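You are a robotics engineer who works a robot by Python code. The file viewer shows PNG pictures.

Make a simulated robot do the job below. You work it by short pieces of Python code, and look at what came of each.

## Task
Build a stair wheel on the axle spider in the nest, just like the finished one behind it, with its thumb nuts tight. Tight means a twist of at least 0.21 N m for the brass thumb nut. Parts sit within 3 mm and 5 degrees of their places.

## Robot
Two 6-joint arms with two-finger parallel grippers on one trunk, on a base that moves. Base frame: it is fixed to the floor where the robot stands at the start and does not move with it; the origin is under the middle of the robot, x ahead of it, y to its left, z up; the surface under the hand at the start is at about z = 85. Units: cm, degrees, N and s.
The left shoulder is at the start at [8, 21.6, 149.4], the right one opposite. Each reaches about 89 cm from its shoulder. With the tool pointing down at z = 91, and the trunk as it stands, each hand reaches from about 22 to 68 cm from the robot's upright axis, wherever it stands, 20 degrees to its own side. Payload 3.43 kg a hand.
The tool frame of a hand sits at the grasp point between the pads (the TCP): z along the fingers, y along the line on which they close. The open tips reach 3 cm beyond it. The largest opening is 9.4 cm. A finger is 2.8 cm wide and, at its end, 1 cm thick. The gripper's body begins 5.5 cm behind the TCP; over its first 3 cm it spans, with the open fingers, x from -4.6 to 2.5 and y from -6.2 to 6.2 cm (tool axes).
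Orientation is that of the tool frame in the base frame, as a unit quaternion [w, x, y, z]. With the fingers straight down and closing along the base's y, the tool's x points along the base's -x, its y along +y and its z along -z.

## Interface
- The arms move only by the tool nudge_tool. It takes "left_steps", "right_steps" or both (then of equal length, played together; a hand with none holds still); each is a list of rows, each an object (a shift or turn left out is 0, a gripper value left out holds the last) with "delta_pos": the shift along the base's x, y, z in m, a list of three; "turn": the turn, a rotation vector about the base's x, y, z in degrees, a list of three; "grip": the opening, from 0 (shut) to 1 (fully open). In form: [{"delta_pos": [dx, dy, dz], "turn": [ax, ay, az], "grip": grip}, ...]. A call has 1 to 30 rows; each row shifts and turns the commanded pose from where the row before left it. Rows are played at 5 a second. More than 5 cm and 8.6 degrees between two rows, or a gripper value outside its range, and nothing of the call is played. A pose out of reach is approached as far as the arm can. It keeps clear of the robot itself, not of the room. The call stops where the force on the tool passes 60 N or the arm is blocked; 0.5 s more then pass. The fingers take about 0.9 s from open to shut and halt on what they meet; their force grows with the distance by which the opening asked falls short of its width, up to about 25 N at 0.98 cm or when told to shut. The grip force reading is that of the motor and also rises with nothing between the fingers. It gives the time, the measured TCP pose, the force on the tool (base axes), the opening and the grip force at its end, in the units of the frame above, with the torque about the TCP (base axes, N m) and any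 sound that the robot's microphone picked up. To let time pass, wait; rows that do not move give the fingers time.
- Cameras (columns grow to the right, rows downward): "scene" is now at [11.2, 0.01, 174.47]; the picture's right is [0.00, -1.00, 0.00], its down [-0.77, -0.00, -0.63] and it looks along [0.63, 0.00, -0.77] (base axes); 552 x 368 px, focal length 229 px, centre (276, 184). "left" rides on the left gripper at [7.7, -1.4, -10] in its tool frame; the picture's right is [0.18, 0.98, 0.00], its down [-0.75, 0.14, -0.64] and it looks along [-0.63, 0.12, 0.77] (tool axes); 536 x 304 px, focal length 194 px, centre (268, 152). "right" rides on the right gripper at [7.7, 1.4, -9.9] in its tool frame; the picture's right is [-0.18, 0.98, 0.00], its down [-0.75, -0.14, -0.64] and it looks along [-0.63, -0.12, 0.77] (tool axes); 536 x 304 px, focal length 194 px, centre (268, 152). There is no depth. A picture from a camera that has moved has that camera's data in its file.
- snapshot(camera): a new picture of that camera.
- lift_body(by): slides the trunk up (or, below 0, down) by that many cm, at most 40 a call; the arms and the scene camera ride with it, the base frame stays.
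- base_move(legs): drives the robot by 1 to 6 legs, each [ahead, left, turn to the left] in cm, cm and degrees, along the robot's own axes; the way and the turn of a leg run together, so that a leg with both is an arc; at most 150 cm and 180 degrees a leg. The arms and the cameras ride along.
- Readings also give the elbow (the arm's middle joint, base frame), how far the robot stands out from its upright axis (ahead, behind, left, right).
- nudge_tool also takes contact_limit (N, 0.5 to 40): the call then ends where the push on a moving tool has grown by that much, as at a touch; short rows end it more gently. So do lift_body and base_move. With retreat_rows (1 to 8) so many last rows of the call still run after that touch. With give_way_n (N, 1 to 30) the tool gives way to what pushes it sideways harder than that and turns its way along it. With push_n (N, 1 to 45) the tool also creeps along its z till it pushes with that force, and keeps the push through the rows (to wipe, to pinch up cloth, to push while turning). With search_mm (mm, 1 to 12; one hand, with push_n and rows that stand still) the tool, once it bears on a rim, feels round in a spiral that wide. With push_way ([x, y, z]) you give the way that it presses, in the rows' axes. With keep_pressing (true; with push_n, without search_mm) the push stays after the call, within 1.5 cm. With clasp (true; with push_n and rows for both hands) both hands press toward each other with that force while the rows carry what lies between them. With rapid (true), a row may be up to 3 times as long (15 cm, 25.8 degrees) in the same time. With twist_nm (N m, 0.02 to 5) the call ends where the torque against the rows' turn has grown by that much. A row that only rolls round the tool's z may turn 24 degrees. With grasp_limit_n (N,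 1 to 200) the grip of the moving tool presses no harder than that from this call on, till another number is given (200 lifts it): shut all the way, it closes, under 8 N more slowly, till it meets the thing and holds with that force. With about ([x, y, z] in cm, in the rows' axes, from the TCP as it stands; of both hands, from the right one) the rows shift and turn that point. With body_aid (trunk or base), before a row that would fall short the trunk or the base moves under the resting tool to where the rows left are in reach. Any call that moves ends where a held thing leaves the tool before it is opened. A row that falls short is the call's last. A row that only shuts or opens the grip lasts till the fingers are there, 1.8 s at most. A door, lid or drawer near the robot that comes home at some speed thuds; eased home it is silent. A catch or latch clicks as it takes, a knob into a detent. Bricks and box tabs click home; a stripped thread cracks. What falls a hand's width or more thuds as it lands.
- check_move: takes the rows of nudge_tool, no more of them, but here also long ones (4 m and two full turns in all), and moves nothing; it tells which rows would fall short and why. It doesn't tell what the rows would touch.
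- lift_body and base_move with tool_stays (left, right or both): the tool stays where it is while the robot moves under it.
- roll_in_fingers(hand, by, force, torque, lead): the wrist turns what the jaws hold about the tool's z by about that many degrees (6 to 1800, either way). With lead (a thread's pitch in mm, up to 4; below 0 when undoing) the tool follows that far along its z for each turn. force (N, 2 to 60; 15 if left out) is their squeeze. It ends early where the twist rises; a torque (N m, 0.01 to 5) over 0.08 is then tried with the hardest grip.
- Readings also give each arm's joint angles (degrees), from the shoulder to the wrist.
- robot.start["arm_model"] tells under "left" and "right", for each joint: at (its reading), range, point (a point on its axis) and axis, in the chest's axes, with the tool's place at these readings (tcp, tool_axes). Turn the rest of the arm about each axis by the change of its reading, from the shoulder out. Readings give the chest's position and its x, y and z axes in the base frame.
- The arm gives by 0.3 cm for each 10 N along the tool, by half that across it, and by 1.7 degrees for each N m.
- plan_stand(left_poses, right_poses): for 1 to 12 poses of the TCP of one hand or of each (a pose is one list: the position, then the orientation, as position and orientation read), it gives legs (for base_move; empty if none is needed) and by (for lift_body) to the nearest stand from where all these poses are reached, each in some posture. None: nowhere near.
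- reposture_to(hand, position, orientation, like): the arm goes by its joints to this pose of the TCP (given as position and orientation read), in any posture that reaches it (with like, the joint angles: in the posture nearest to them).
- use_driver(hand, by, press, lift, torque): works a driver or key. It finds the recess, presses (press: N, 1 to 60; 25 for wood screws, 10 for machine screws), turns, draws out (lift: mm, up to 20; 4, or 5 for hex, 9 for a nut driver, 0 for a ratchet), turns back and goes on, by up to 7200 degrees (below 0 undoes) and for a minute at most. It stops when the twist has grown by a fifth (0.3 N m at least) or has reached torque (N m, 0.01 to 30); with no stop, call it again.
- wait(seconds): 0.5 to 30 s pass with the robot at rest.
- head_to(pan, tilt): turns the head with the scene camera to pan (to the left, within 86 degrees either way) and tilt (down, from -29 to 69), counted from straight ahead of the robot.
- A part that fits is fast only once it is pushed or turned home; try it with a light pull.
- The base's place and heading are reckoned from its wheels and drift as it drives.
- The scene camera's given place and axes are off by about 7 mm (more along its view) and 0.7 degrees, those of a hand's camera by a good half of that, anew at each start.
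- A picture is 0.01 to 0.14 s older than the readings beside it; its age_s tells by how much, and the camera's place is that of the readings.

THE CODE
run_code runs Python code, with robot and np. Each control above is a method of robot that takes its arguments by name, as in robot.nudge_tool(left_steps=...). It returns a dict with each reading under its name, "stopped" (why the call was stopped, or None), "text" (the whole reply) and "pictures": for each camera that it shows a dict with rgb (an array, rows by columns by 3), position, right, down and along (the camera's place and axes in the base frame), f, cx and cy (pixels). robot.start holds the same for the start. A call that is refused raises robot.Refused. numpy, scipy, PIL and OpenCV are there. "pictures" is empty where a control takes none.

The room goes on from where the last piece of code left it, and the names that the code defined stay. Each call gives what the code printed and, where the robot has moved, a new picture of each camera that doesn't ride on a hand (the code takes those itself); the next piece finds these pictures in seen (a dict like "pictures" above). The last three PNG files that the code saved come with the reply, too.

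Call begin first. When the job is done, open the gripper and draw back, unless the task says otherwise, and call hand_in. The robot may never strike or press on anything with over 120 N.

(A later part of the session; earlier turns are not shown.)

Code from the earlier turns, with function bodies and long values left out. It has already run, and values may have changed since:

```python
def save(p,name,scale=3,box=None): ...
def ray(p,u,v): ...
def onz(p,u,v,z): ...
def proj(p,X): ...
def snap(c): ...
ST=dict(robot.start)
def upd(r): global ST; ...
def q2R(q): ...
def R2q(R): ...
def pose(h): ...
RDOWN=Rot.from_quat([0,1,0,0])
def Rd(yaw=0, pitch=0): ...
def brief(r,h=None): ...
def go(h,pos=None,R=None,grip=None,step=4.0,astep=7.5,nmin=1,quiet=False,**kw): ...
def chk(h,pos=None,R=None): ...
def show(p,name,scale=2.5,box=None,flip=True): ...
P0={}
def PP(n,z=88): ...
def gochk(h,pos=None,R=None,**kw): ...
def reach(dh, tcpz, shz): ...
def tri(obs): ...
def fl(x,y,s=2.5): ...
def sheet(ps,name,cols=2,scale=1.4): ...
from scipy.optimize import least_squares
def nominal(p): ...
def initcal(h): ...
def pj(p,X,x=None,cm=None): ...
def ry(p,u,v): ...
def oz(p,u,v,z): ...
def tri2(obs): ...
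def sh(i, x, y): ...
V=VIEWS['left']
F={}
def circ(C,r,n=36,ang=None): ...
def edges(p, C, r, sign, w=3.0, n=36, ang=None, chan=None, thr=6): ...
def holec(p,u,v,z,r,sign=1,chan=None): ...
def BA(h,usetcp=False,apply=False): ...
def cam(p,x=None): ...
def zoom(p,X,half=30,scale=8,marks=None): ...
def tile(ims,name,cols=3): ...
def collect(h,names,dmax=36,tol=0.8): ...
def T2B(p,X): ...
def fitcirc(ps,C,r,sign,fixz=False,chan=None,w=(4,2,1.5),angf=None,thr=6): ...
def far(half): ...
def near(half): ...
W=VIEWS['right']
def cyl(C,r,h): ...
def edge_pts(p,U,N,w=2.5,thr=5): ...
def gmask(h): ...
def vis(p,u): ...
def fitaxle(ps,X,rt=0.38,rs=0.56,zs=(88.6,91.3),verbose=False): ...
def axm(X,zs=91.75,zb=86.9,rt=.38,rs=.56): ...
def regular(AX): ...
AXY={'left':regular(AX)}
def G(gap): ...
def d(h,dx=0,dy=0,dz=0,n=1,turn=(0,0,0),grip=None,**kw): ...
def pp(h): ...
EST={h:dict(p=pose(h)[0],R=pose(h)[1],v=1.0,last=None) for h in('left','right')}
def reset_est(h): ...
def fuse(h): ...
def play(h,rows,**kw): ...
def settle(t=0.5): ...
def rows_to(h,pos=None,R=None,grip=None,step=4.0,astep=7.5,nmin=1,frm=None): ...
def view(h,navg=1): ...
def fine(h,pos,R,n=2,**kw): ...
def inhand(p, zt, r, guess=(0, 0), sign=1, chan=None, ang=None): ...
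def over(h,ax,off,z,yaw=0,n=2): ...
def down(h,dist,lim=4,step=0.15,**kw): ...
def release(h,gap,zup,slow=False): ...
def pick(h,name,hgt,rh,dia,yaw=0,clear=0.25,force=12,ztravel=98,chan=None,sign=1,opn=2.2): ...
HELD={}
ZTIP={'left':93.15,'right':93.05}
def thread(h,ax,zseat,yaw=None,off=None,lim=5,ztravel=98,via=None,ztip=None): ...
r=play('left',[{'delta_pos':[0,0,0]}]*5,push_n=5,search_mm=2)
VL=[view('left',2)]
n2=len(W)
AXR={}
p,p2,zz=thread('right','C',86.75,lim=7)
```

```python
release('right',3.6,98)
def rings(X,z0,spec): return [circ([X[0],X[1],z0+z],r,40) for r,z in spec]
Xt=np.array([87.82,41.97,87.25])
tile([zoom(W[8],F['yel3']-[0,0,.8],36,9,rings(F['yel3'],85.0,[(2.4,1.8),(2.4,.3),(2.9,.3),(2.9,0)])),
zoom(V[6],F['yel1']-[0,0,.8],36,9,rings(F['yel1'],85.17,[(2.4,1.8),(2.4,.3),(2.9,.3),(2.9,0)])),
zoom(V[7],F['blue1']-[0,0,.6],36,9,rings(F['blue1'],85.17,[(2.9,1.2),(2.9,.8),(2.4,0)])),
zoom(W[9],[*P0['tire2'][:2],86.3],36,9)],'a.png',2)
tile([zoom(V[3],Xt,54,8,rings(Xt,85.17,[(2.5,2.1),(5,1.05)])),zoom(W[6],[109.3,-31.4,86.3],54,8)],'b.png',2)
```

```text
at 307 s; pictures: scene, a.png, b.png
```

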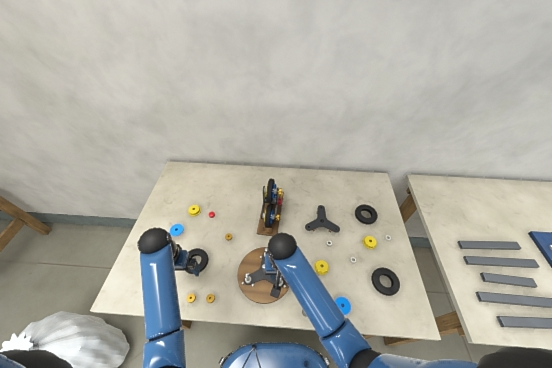

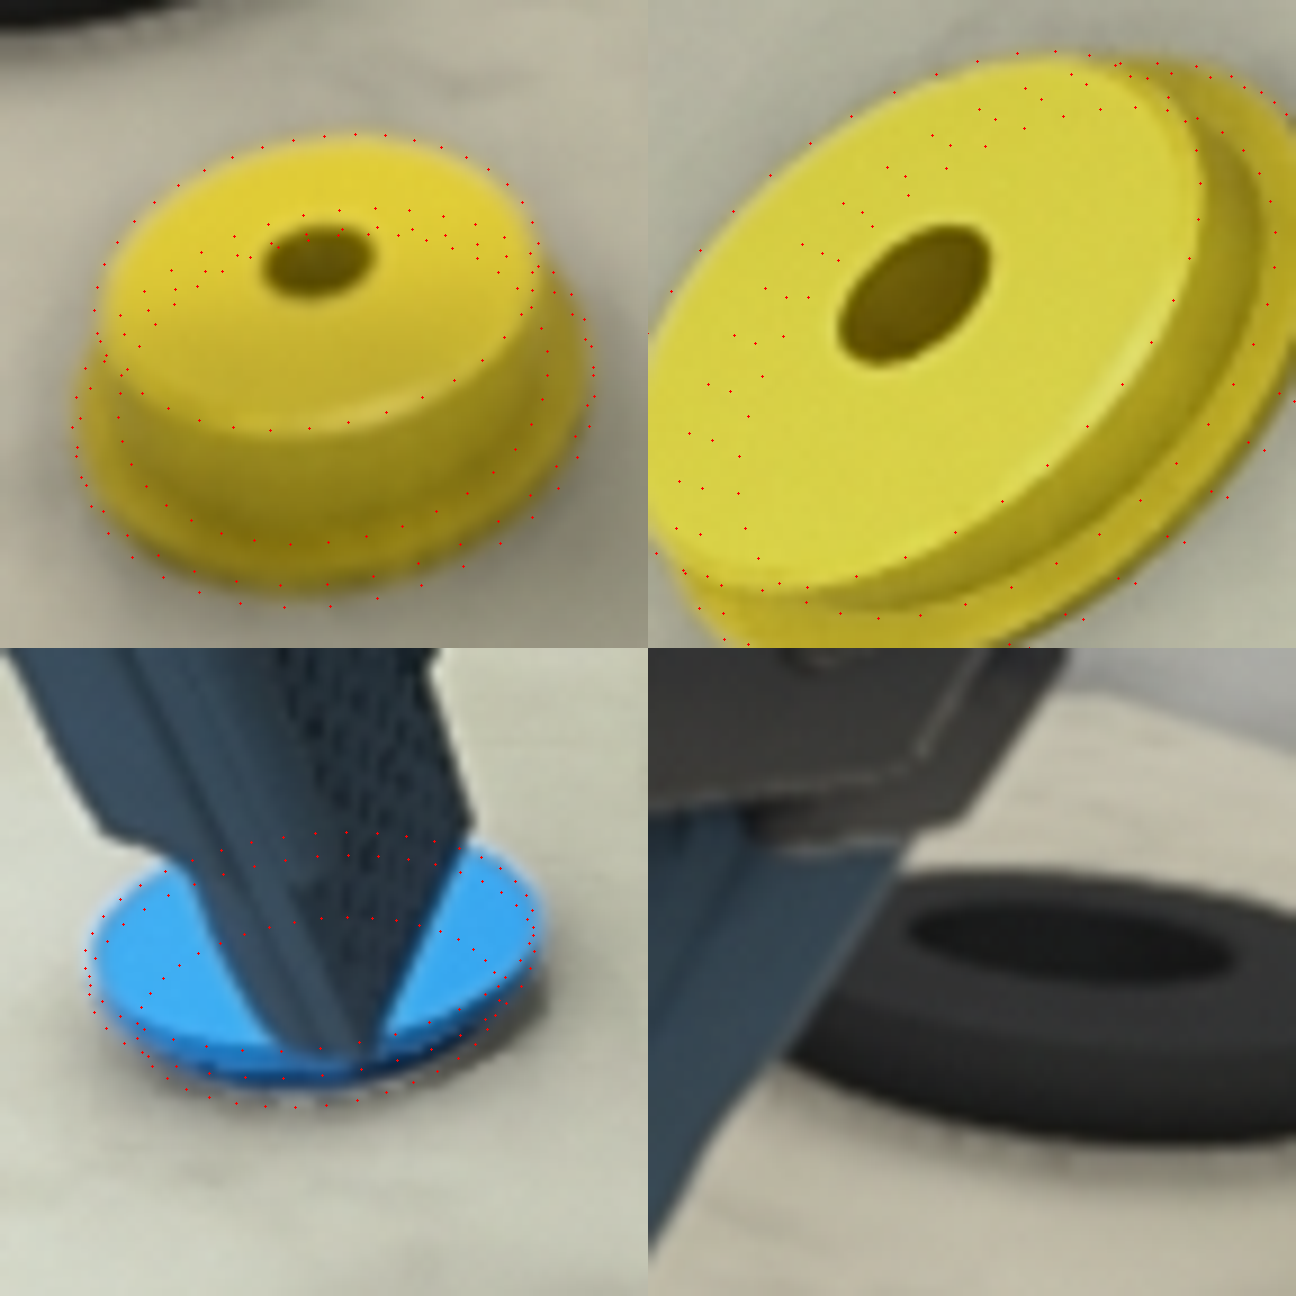

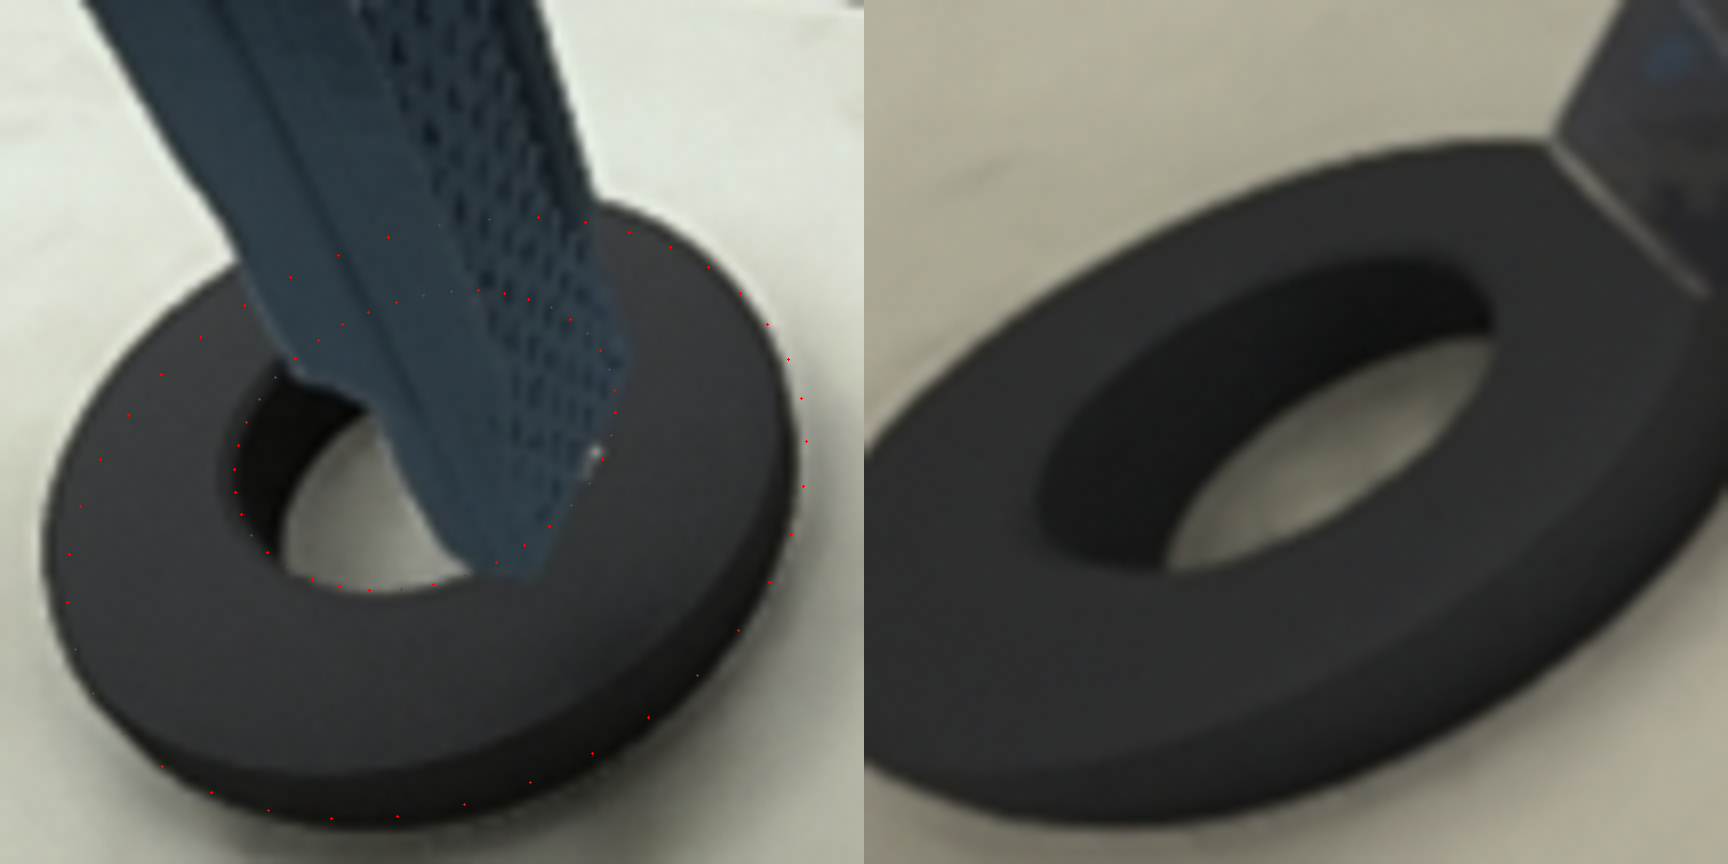

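```python
H=pick('right','yel2',1.82,0.6,5.0,clear=0.65,force=20)
tile([zoom(H['p'],T2B(H['p'],[0,0,2.2]),45,8)],'b.png',1)
if H['o3'] is not None and H['o3'][2]<0.03: H['o']=H['o3']
p,p2,zz=thread('right','C',87.77,lim=7,ztravel=99)
tile([zoom(q,T2B(q,[0,0,2.2]),45,8) for q in(p,p2)],'a.png',2)
```

```text
seen (array([85.251, -7.76 , 86.91 ]), np.float64(0.6073780508957975), np.float64(0.004060307306705414), 36)
right p [85.29, -7.87, 88.73] z [-0.002  0.002 -1.   ] yaw 0.1 F [0.1, -0.9, 0.6] T [0.0, -0.02, -0.01] gap 4.62 gf 20.3
inhand (array([ 0.089, -0.027,  1.824]), np.float64(0.613), np.float64(0.006), 36) bottom 3.66
right p [85.08, -7.97, 92.4] z [-0.002  0.002 -1.   ] yaw 0.1 F [0.3, -0.6, 0.6] T [0.01, 0.02, 0.01] gap 4.62 gf 19.4
inhand lifted (array([ 0.054, -0.034,  1.824]), np.float64(0.588), np.float64(0.048), 35)
right p [79.26, 8.66, 91.44] z [ 0.002 -0.006 -1.   ] yaw -0.1 F [-0.4, 0.3, 1.3] T [-0.02, 0.0, 0.01] gap 4.62 gf 19.7
STOPPED: stopped in row 28 (right hand): the force on the tool changed by as much as was asked; the commanded pose now lies on the row's line, as far along as the tool got
right p [79.26, 8.67, 91.44] z [ 0.004 -0.006 -1.   ] yaw -0.1 F [0.4, 0.4, 0.7] T [-0.03, 0.03, 0.0] gap 4.62 gf 20.3
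bottom of part at 87.78 expected 87.77
at 330 s; pictures: scene, b.png, a.png
```

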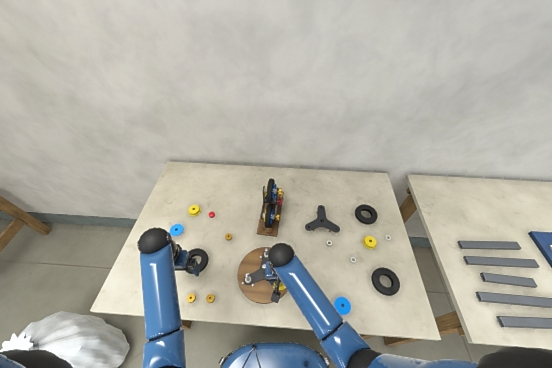

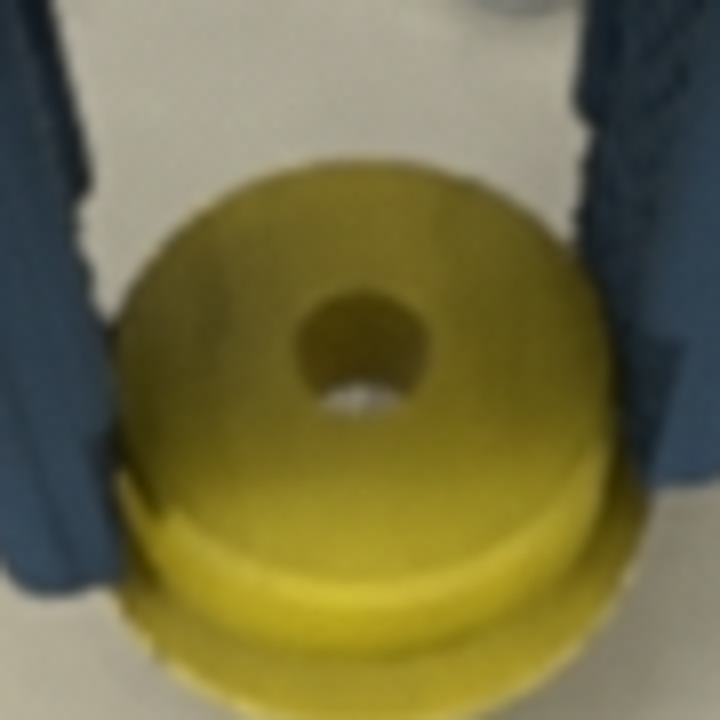

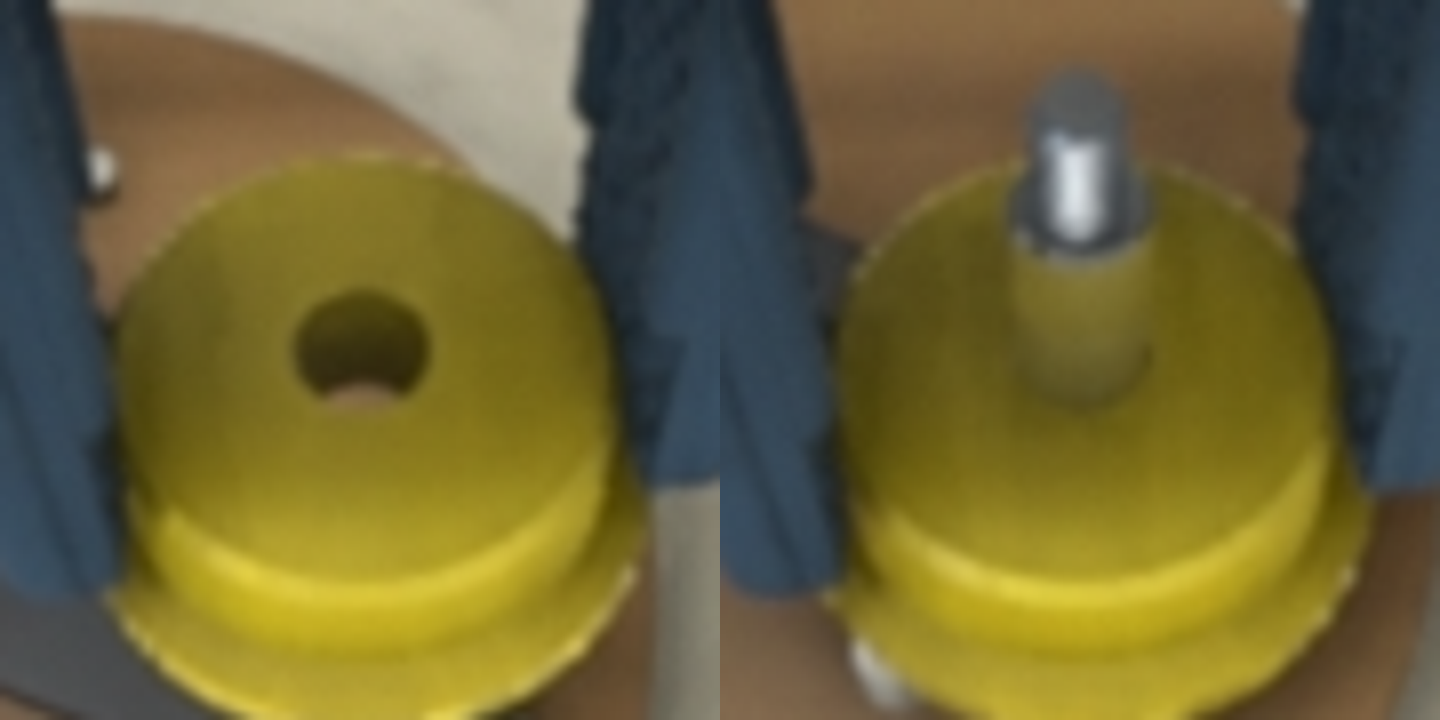

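```python
release('right',6.0,98)
H=pick('right','yel3',1.82,0.6,5.0,clear=0.65,force=20)
p,p2,zz=thread('right','A',87.77,lim=7,ztravel=99,via=(89,-8))
tile([zoom(q,T2B(q,[0,0,2.2]),45,8) for q in(p,p2)],'a.png',2)
```

```text
seen (array([ 95.447, -29.511,  86.91 ]), np.float64(0.6105544984349225), np.float64(0.005484279826122536), 36)
right p [95.74, -29.68, 88.74] z [ 0.002  0.002 -1.   ] yaw 0.5 F [-0.8, 1.1, 1.5] T [0.01, -0.03, -0.01] gap 4.68 gf 20.1
inhand (array([ 0.228, -0.018,  1.81 ]), np.float64(0.609), np.float64(0.007), 36) bottom 3.65
right p [95.47, -29.53, 92.63] z [ 0.002  0.002 -1.   ] yaw 0.5 F [-0.1, 0.2, 0.2] T [0.01, 0.03, 0.0] gap 4.68 gf 19.9
inhand lifted (array([ 0.213, -0.022,  1.81 ]), np.float64(0.6), np.float64(0.031), 32)
right p [90.0, 13.83, 95.57] z [-0.002  0.004 -1.   ] yaw -0.1 F [0.1, -0.3, 0.8] T [-0.02, -0.03, 0.01] gap 4.68 gf 19.7
STOPPED: stopped in row 9 (right hand): the force on the tool changed by as much as was asked; the commanded pose now lies on the row's line, as far along as the tool got
right p [90.0, 13.83, 95.57] z [-0.002  0.004 -1.   ] yaw -0.1 F [1.2, -0.6, 0.8] T [-0.01, 0.01, 0.0] gap 4.68 gf 19.6
bottom of part at 91.92 expected 87.77
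at 356 s; pictures: scene, a.png
```

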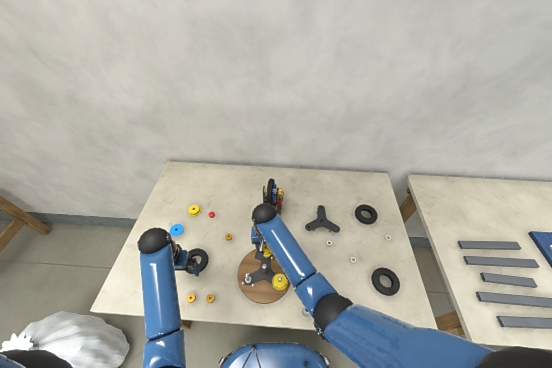

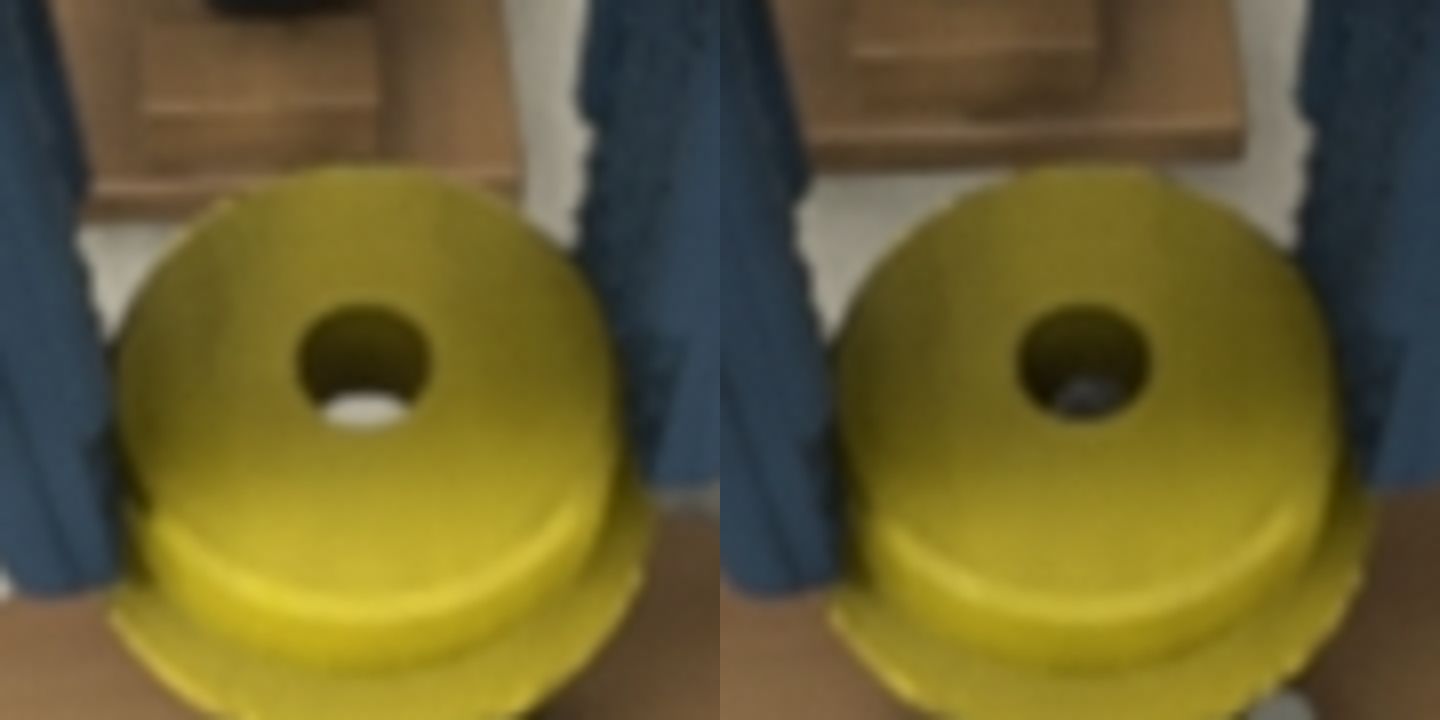

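```python
def wiggle(h,zseat,lim=7,offs=None,depth=0.6):
    zb=HELD[h]['zb'];z0=pose(h)[0][2];cur=np.zeros(2)
    for o in (offs or [(0,0),(-.07,0),(0,-.08),(.07,0),(0,.08),(-.12,-.1),(.12,-.1),(.12,.1),(-.12,.1)]):
        o=np.array(o);d(h,dz=0.15,n=1);d(h,*(o-cur),0,n=1);cur=o
        r=d(h,dz=-(depth+.15),n=7,contact_limit=lim);z=r[h+'_position'][2];print(o,'z',round(z-zb,2),r[h+'_wrist_force'],bool(r['stopped']))
        if z<z0-0.3: break
    else: return None
    r=down(h,pose(h)[0][2]-(zseat+zb)+0.35,lim=lim,step=0.22);p2=view(h)
    print('bottom of part at',round(p2['tp'][2]-zb,2),'expected',zseat);return p2
p2=wiggle('right',87.77)
tile([zoom(q,T2B(q,[0,0,2.2]),45,8) for q in(p2,)],'a.png',1)
```

```text
[0 0] z 91.96 [0.5, 0.6, 1.0] True
[-0.07  0.  ] z 91.31 [-1.9, -0.9, -0.6] False
right p [89.87, 13.75, 91.58] z [-0.002  0.002 -1.   ] yaw -0.1 F [-2.8, -1.2, 1.0] T [0.02, 0.03, -0.01] gap 4.68 gf 19.4
STOPPED: stopped in row 18 (right hand): the force on the tool changed by as much as was asked; the commanded pose now lies on the row's line, as far along as the tool got
bottom of part at 87.93 expected 87.77
at 366 s; pictures: scene, a.png
```

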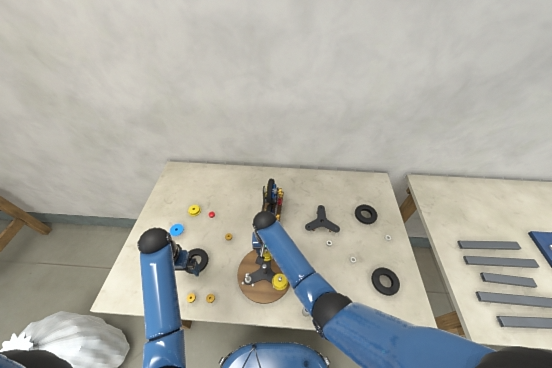

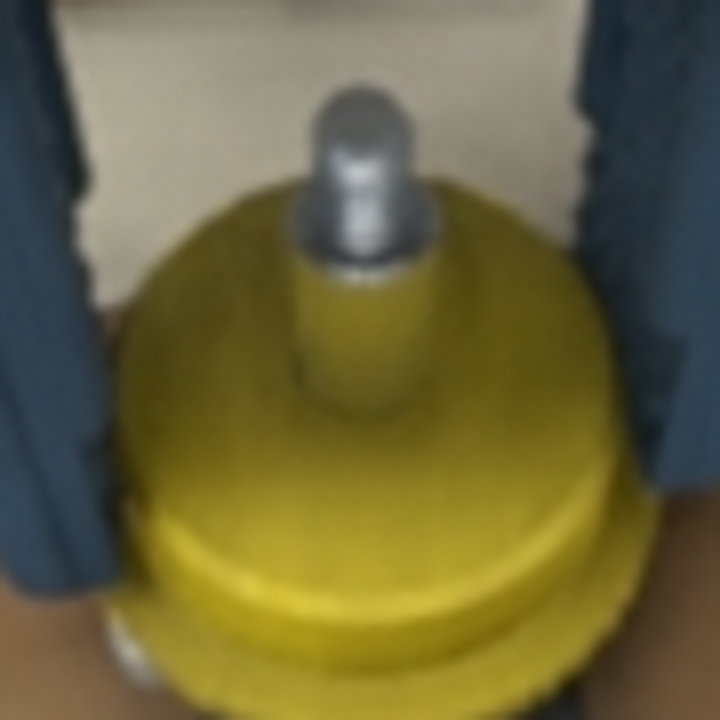

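```python
release('right',6.0,98)
go('right',[86,-18,100],Rd(0),grip=1,quiet=True)
go('right',[88,-22,102],Rd(0,35),quiet=True)
def trunk(z):
    by=z-ST['chest position'][2]
    r=upd(robot.lift_body(by=float(by),tool_stays='both'))
    for h in EST: reset_est(h)
    settle();brief(ST);print('chest',ST['chest position'],'elbows',ST['left_elbow'],ST['right_elbow'],r['stopped'])
gochk('left',[103,45,96],Rd(0))
trunk(132)
print(chk('left',[111.6,47.6,95],Rd(0)));print(chk('left',[111.6,47.6,88.7],Rd(0)))
```

```text
left p [103.05, 45.29, 95.96] z [ 0.    -0.002 -1.   ] yaw 0.1 F [0.5, -0.5, 0.2] T [-0.02, -0.02, 0.0] gap 9.39 gf 0.0
left p [103.14, 45.23, 95.83] z [ 0.    -0.002 -1.   ] yaw 0.1 F [0.4, 0.0, -0.2] T [0.04, 0.02, 0.01] gap 9.39 gf 0.1
right p [87.8, -21.92, 101.9] z [ 0.572  0.001 -0.82 ] yaw 0.2 F [0.0, 0.3, 0.4] T [0.01, 0.01, -0.02] gap 9.38 gf 0.2
chest [41.59, 10.79, 135.37] elbows [73.15, 37.92, 108.21] [53.06, -12.28, 99.15] None
every row is in reach
left hand would fall short: row 1 (row 1: the arm is stretched; short by 0.4 cm and 0.0 degrees; the last pose is in reach with the trunk moved by -5.0 cm; with body_aid the robot looks for a place from which the rows are in reach)
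at 380 s; pictures: scene
```

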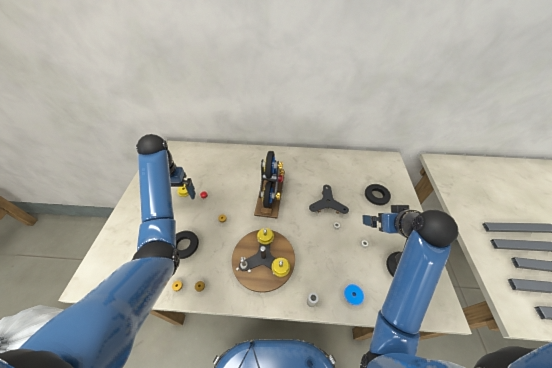

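```python
print(ST['right_joint angles'],ST['left_joint angles'])
gochk('right',[98,-24,101],Rd(0,40))
gochk('left',[108,47,94],Rd(0))
trunk(129)
print(chk('left',[111.6,47.6,88.7],Rd(0)))
H=pick('left','yel1',1.82,0.6,5.0,clear=0.65,force=20,ztravel=94)
tile([zoom(H['p'],T2B(H['p'],[0,0,2.2]),45,8)],'b.png',1)
```

```text
[22.6, -0.3, 0.0, 134.9, 12.9, -101.5, -16.4] [13.7, 35.7, 0.0, 76.2, 0.1, -112.0, -13.5]
right p [97.79, -24.12, 101.18] z [ 0.64  -0.002 -0.769] yaw -0.0 F [0.1, 0.9, 0.1] T [0.03, 0.01, -0.02] gap 9.38 gf 0.0
left p [107.9, 46.93, 93.84] z [-0.002 -0.002 -1.   ] yaw 0.1 F [0.9, 0.3, 0.4] T [0.0, -0.02, 0.04] gap 9.39 gf 0.1
left p [107.88, 47.0, 93.9] z [ 0.  0. -1.] yaw 0.1 F [-0.5, 1.1, -0.4] T [0.0, 0.0, 0.01] gap 9.39 gf 0.1
right p [97.86, -24.05, 101.07] z [ 0.64  -0.002 -0.769] yaw -0.0 F [-0.6, 0.5, 0.1] T [0.01, -0.03, 0.0] gap 9.38 gf 0.1
chest [41.67, 10.7, 129.08] elbows [77.42, 39.34, 106.98] [62.36, -15.68, 95.34] None
every row is in reach
seen (array([111.569,  47.626,  87.01 ]), np.float64(0.6244148809677136), np.float64(0.006624871766531974), 36)
left p [111.6, 47.7, 88.66] z [-0.002  0.008 -1.   ] yaw 0.2 F [-0.4, -0.3, -0.5] T [0.01, -0.06, -0.05] gap 4.65 gf 19.9
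inhand (array([-0.072, -0.023,  1.77 ]), np.float64(0.63), np.float64(0.006), 36) bottom 3.61
left p [111.69, 47.91, 92.57] z [-0.002  0.008 -1.   ] yaw 0.2 F [-0.1, 0.0, 0.2] T [0.0, 0.0, -0.01] gap 4.65 gf 19.7
inhand lifted (array([-0.085, -0.021,  1.77 ]), np.float64(0.623), np.float64(0.021), 36)
at 394 s; pictures: scene, b.png
```

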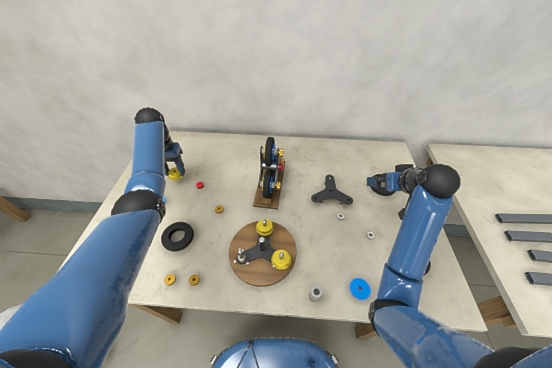

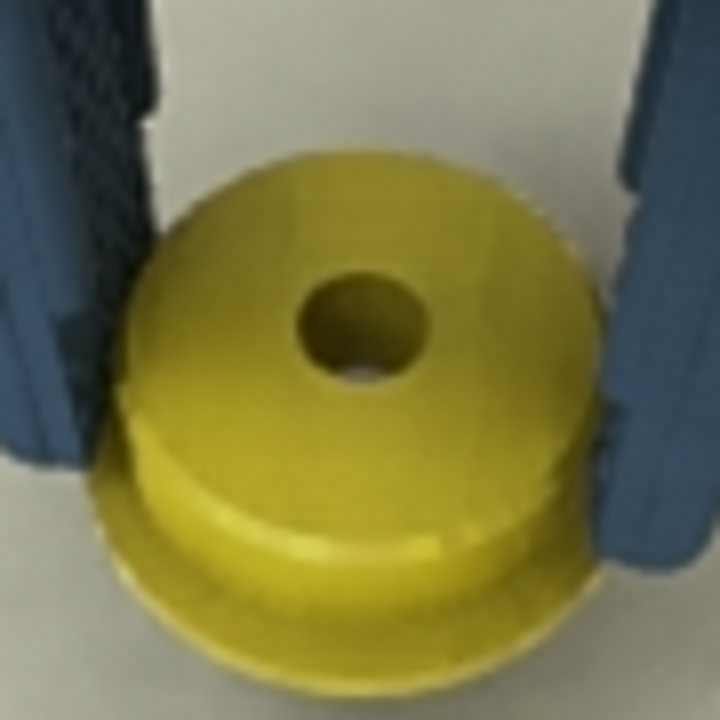

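```python
def trunk_ride(z):
    r=upd(robot.lift_body(by=float(z-ST['chest position'][2])))
    for h in EST: reset_est(h)
    settle();print('chest',ST['chest position'],r['stopped'])
go('left',[106,46,93],Rd(0),quiet=True)
trunk_ride(150.3)
gochk('left',[98,42,100],Rd(0))
gochk('right',[84,-24,100],Rd(0))
AXY['left']={n:AXY['right'][n]+[-0.05,0.05] for n in 'ABCM'}
p,p2,zz=thread('left','B',87.9,lim=7,ztravel=99,via=(84,34))
if zz>88.5: p2=wiggle('left',87.9)
tile([zoom(q,T2B(q,[0,0,2.2]),45,8) for q in(p,p2)],'a.png',2)
```

```text
chest [41.72, 10.59, 149.77] None
left p [97.5, 42.31, 99.91] z [ 0.01  -0.002 -1.   ] yaw -0.2 F [0.9, 0.1, -0.8] T [-0.01, -0.03, 0.01] gap 4.65 gf 19.4
right p [83.82, -23.84, 99.97] z [ 0.006  0.    -1.   ] yaw -0.0 F [-0.3, 0.2, 1.3] T [-0.02, 0.02, -0.04] gap 9.38 gf 0.1
left p [80.01, 20.69, 95.45] z [ 0.002 -0.006 -1.   ] yaw -0.2 F [0.2, -1.5, -0.2] T [0.0, -0.01, -0.02] gap 4.65 gf 19.6
STOPPED: stopped in row 11 (left hand): the force on the tool changed by as much as was asked; the commanded pose now lies on the row's line, as far along as the tool got
left p [79.94, 20.52, 95.5] z [ 0.002  0.002 -1.   ] yaw -0.1 F [-0.8, 0.1, 0.3] T [0.0, -0.03, 0.04] gap 4.65 gf 19.2
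bottom of part at 91.89 expected 87.9
[0 0] z 91.24 [-0.5, -2.8, 0.9] False
left p [80.01, 20.55, 91.35] z [ 0.002  0.004 -1.   ] yaw 0.3 F [-0.1, -0.5, 0.9] T [0.03, -0.03, -0.01] gap 4.65 gf 19.9
STOPPED: stopped in row 17 (left hand): the force on the tool changed by as much as was asked; the commanded pose now lies on the row's line, as far along as the tool got
bottom of part at 87.74 expected 87.9
at 420 s; pictures: scene, a.png
```

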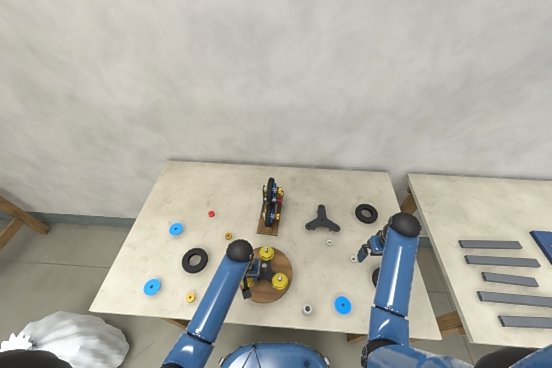

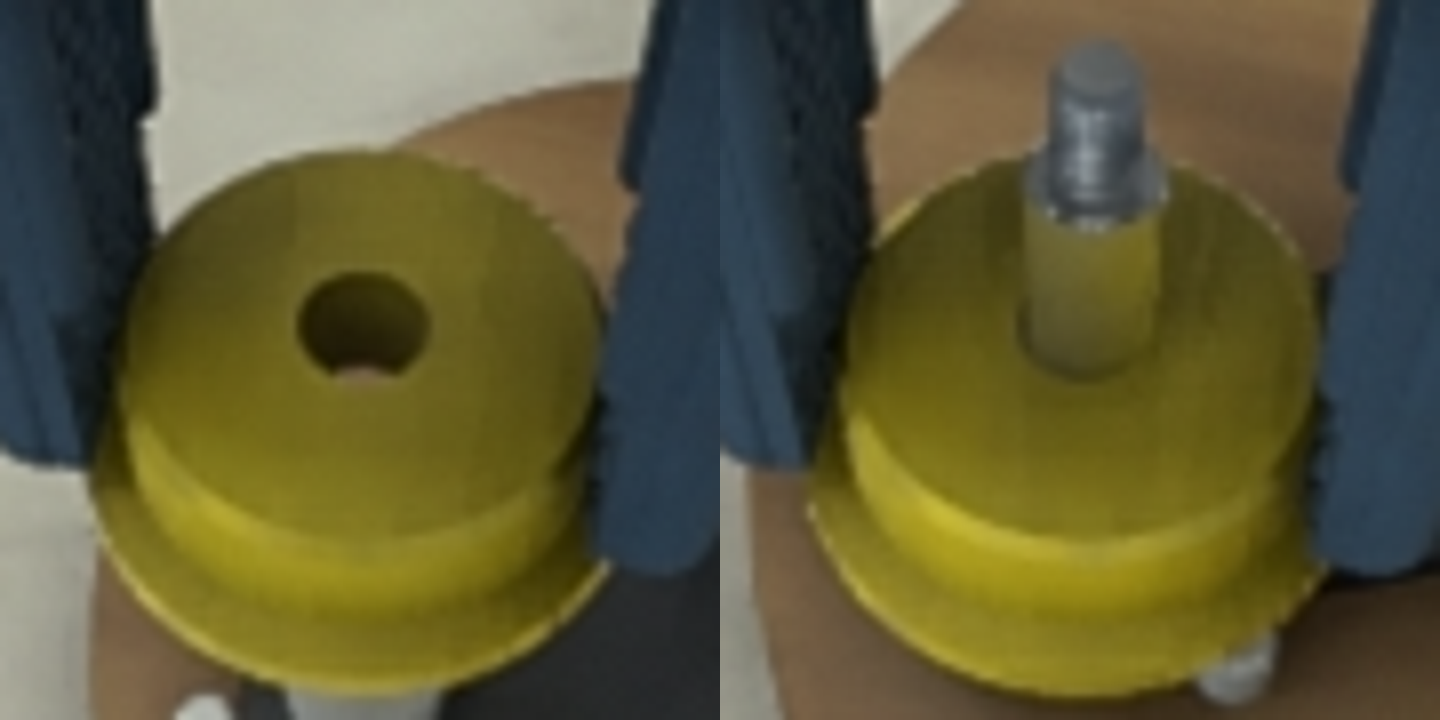

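```python
release('left',6.0,98)
go('left',[85,41.97,98],Rd(0),quiet=True,grip=1)
go('left',[87.82,41.97,92],Rd(0),quiet=True)
p=view('left',2)
def tirefit(p,X,zt):
    C,r,sd,n=fitcirc([p],[X[0],X[1],zt],2.45,-1,True,angf=near(75),w=(5,2,1.5))
    print('inner near edge',C,r,sd,n)
    return C,r
C,r=tirefit(p,Xt,87.3)
print('outer',fitcirc([p],[C[0],C[1],87.0],4.9,1,True,angf=far(35)))
tile([zoom(p,C,75,6,rings(C,85.17,[(r,2.15),(r,0),(5,1.05)]))],'a.png',1)
```

```text
inner near edge [87.684 41.98  87.3  ] 2.45 0.007 14
outer (array([87.838, 42.001, 87.   ]), np.float64(4.856), 0.005, 24)
at 428 s; pictures: scene, a.png
```

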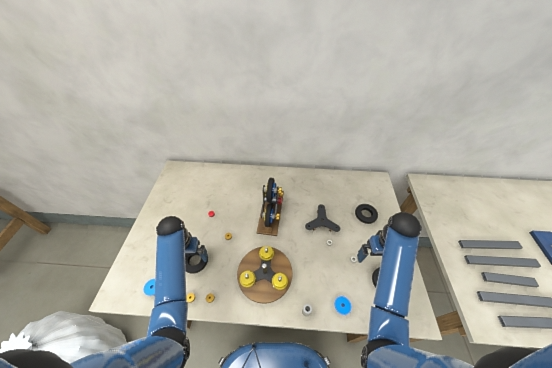

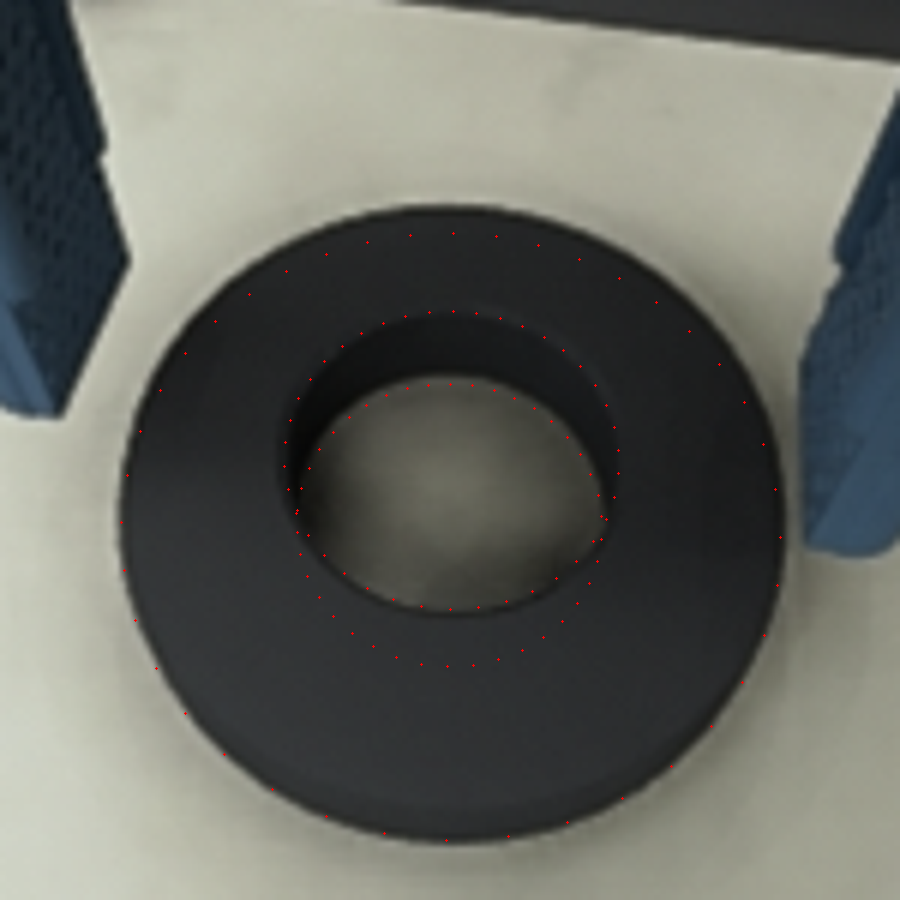

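```python
d('left',grip=G(0.6),grasp_limit_n=200)
fine('left',[87.78,42.0,91],Rd(0))
r=go('left',[87.78,42.0,89.2],Rd(0),step=0.3,contact_limit=5)
for g in (1.6,2.2,2.8,3.4):
    d('left',grip=G(g));settle();brief(ST,'left')
p=view('left')
tile([zoom(p,T2B(p,[0,0,2]),75,6)],'a.png',1)
```

```text
left p [87.93, 41.94, 89.28] z [-0.002  0.002 -1.   ] yaw -0.1 F [0.6, 0.2, -0.1] T [0.04, 0.04, -0.03] gap 0.62 gf 0.1
left p [87.95, 41.94, 89.32] z [-0.002  0.002 -1.   ] yaw -0.1 F [-0.1, 0.3, -0.5] T [-0.02, -0.01, 0.01] gap 1.64 gf 0.1
left p [87.95, 41.94, 89.27] z [-0.002  0.002 -1.   ] yaw -0.1 F [0.3, 0.7, 0.3] T [0.0, 0.03, 0.0] gap 2.14 gf 0.1
left p [87.98, 41.94, 89.29] z [-0.002  0.002 -1.   ] yaw -0.1 F [0.8, 0.4, -1.2] T [0.01, 0.03, -0.01] gap 2.33 gf 0.0
left p [87.92, 41.77, 89.33] z [-0.006  0.    -1.   ] yaw -0.0 F [0.4, -0.3, -2.1] T [-0.01, 0.02, 0.03] gap 2.49 gf 0.0
at 448 s; pictures: scene, a.png
```

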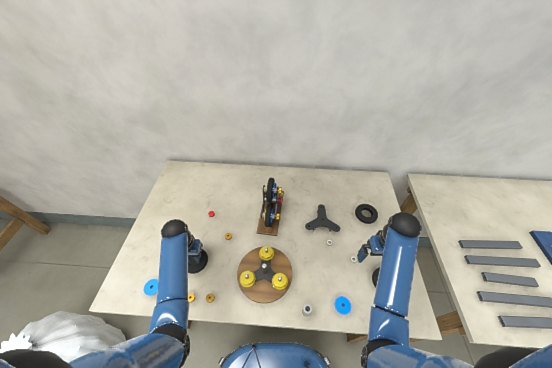

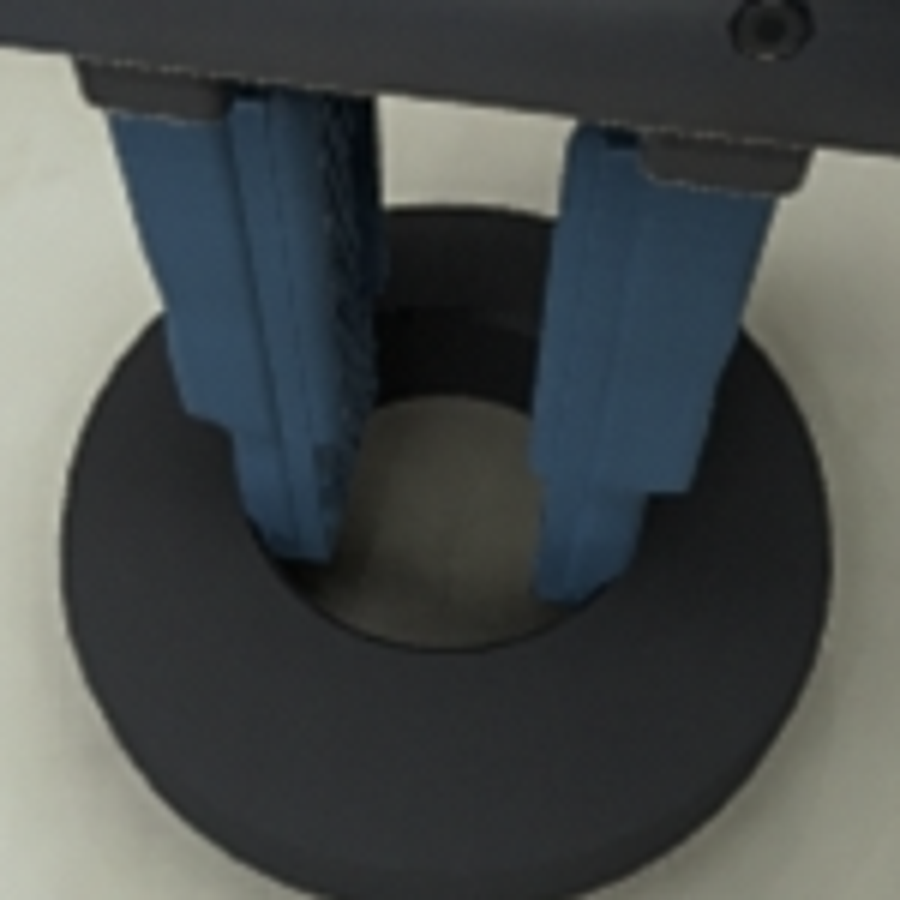

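```python
p0=p
d('left',dz=1.0,n=5);p1=view('left');brief(ST,'left');settle(4);brief(ST,'left');p2=view('left')
tile([zoom(q,T2B(q,[0,0,2]),75,4) for q in(p0,p1,p2)],'a.png',3)
print(np.abs(p1['rgb'].astype(int)-p2['rgb']).mean())
```

```text
left p [87.86, 41.92, 90.24] z [-0.006  0.    -1.   ] yaw -0.0 F [0.8, 0.3, -1.1] T [-0.01, 0.0, -0.01] gap 2.5 gf 0.1
left p [87.86, 41.92, 90.24] z [-0.006  0.    -1.   ] yaw -0.0 F [-0.3, -1.1, -1.0] T [0.01, 0.01, 0.0] gap 2.5 gf 0.0
2.741749721785808
at 457 s; pictures: scene, a.png
```

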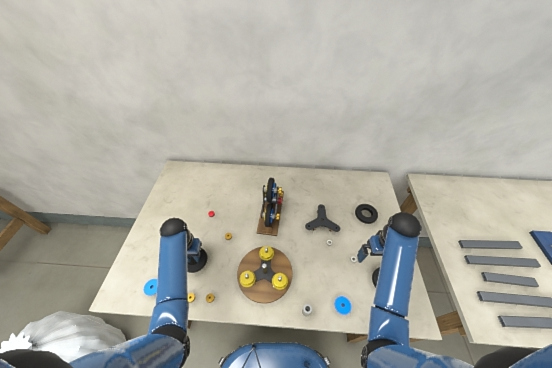

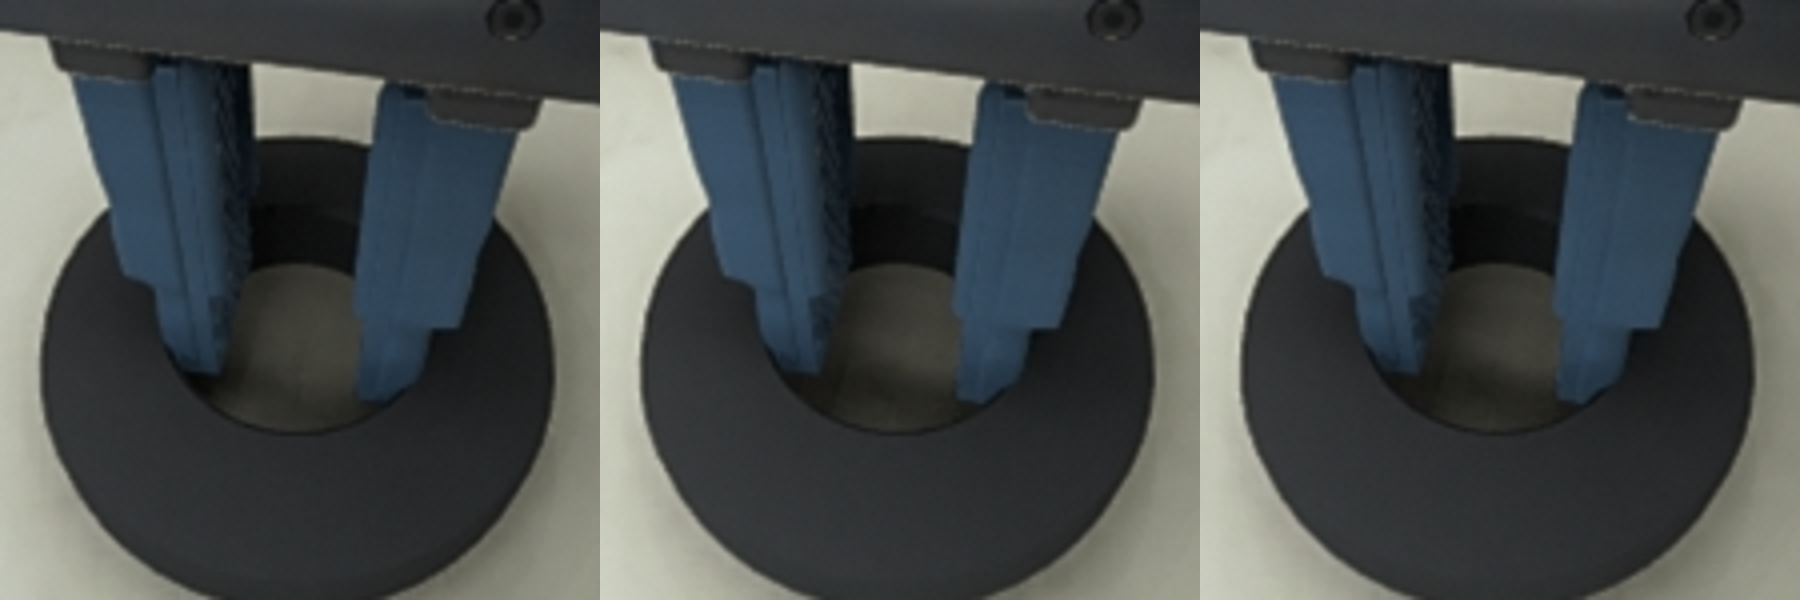

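```python
def toolview(p):
    q=dict(p);q['tp']=np.zeros(3);q['tR']=RDOWN;return q
def tirehand(p,zt):
    q=toolview(p);E=edges(q,[0,0,-zt-0.15],4.93,1,4,ang=np.radians(np.r_[np.linspace(-8,8,5),np.linspace(80,110,6),np.linspace(250,280,6)]))
    Q=np.array([oz(q,*e,-zt-0.15)[:2] for e in E]);s=least_squares(lambda x:np.linalg.norm(Q-x[:2],axis=1)-x[2],[0,0,5],loss='cauchy',f_scale=.05)
    E2=edges(q,[0,0,-zt],2.5,-1,4,ang=np.radians(np.linspace(160,200,7)),thr=3)
    return s.x.round(3),len(E),np.mean([np.linalg.norm(oz(q,*e,-zt)[:2]) for e in E2]).round(3)
for q in(p0,p1,p2): print(tirehand(q,1.95))
HELD['left']=dict(name='tire1',zb=4.08,yaw=0)
go('left',[87.8,42,99],Rd(0),step=1.5,quiet=True)
p3=view('left');print(tirehand(p3,1.95))
go('left',[*AXY['left']['B'],99],Rd(0),step=1.5,quiet=True);settle()
over('left','B',(0,0),97.8,n=1)
r=down('left',3.5,lim=5,step=0.3);settle()
over('left','B',(0,0),94.3,n=1)
p4=view('left');print(tirehand(p4,1.95));brief(ST,'left')
tile([zoom(q,T2B(q,[0,0,2]),75,5) for q in(p3,p4)],'a.png',2)
```

```text
(array([-0.185, -0.009,  4.845]), 17, np.float64(2.675))
(array([-0.182, -0.006,  4.843]), 17, np.float64(2.662))
(array([-0.175, -0.005,  4.844]), 17, np.float64(2.659))
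(array([-0.169, -0.003,  4.84 ]), 17, np.float64(2.701))
left p [80.16, 20.51, 94.41] z [ 0.004 -0.004 -1.   ] yaw -0.1 F [0.3, -0.1, -1.4] T [0.05, -0.04, 0.03] gap 2.51 gf 0.2
numpy/_core/fromnumeric.py:3860: RuntimeWarning: Mean of empty slice.
  return _methods._mean(a, axis=axis, dtype=dtype,
numpy/_core/_methods.py:144: RuntimeWarning: invalid value encountered in scalar divide
  ret = ret.dtype.type(ret / rcount)
(array([-0.136, -0.005,  4.834]), 13, np.float64(nan))
left p [80.16, 20.5, 94.42] z [ 0.004 -0.004 -1.   ] yaw -0.1 F [0.2, 0.5, -1.5] T [-0.02, 0.02, 0.04] gap 2.51 gf 0.0
at 472 s; pictures: scene, a.png
```

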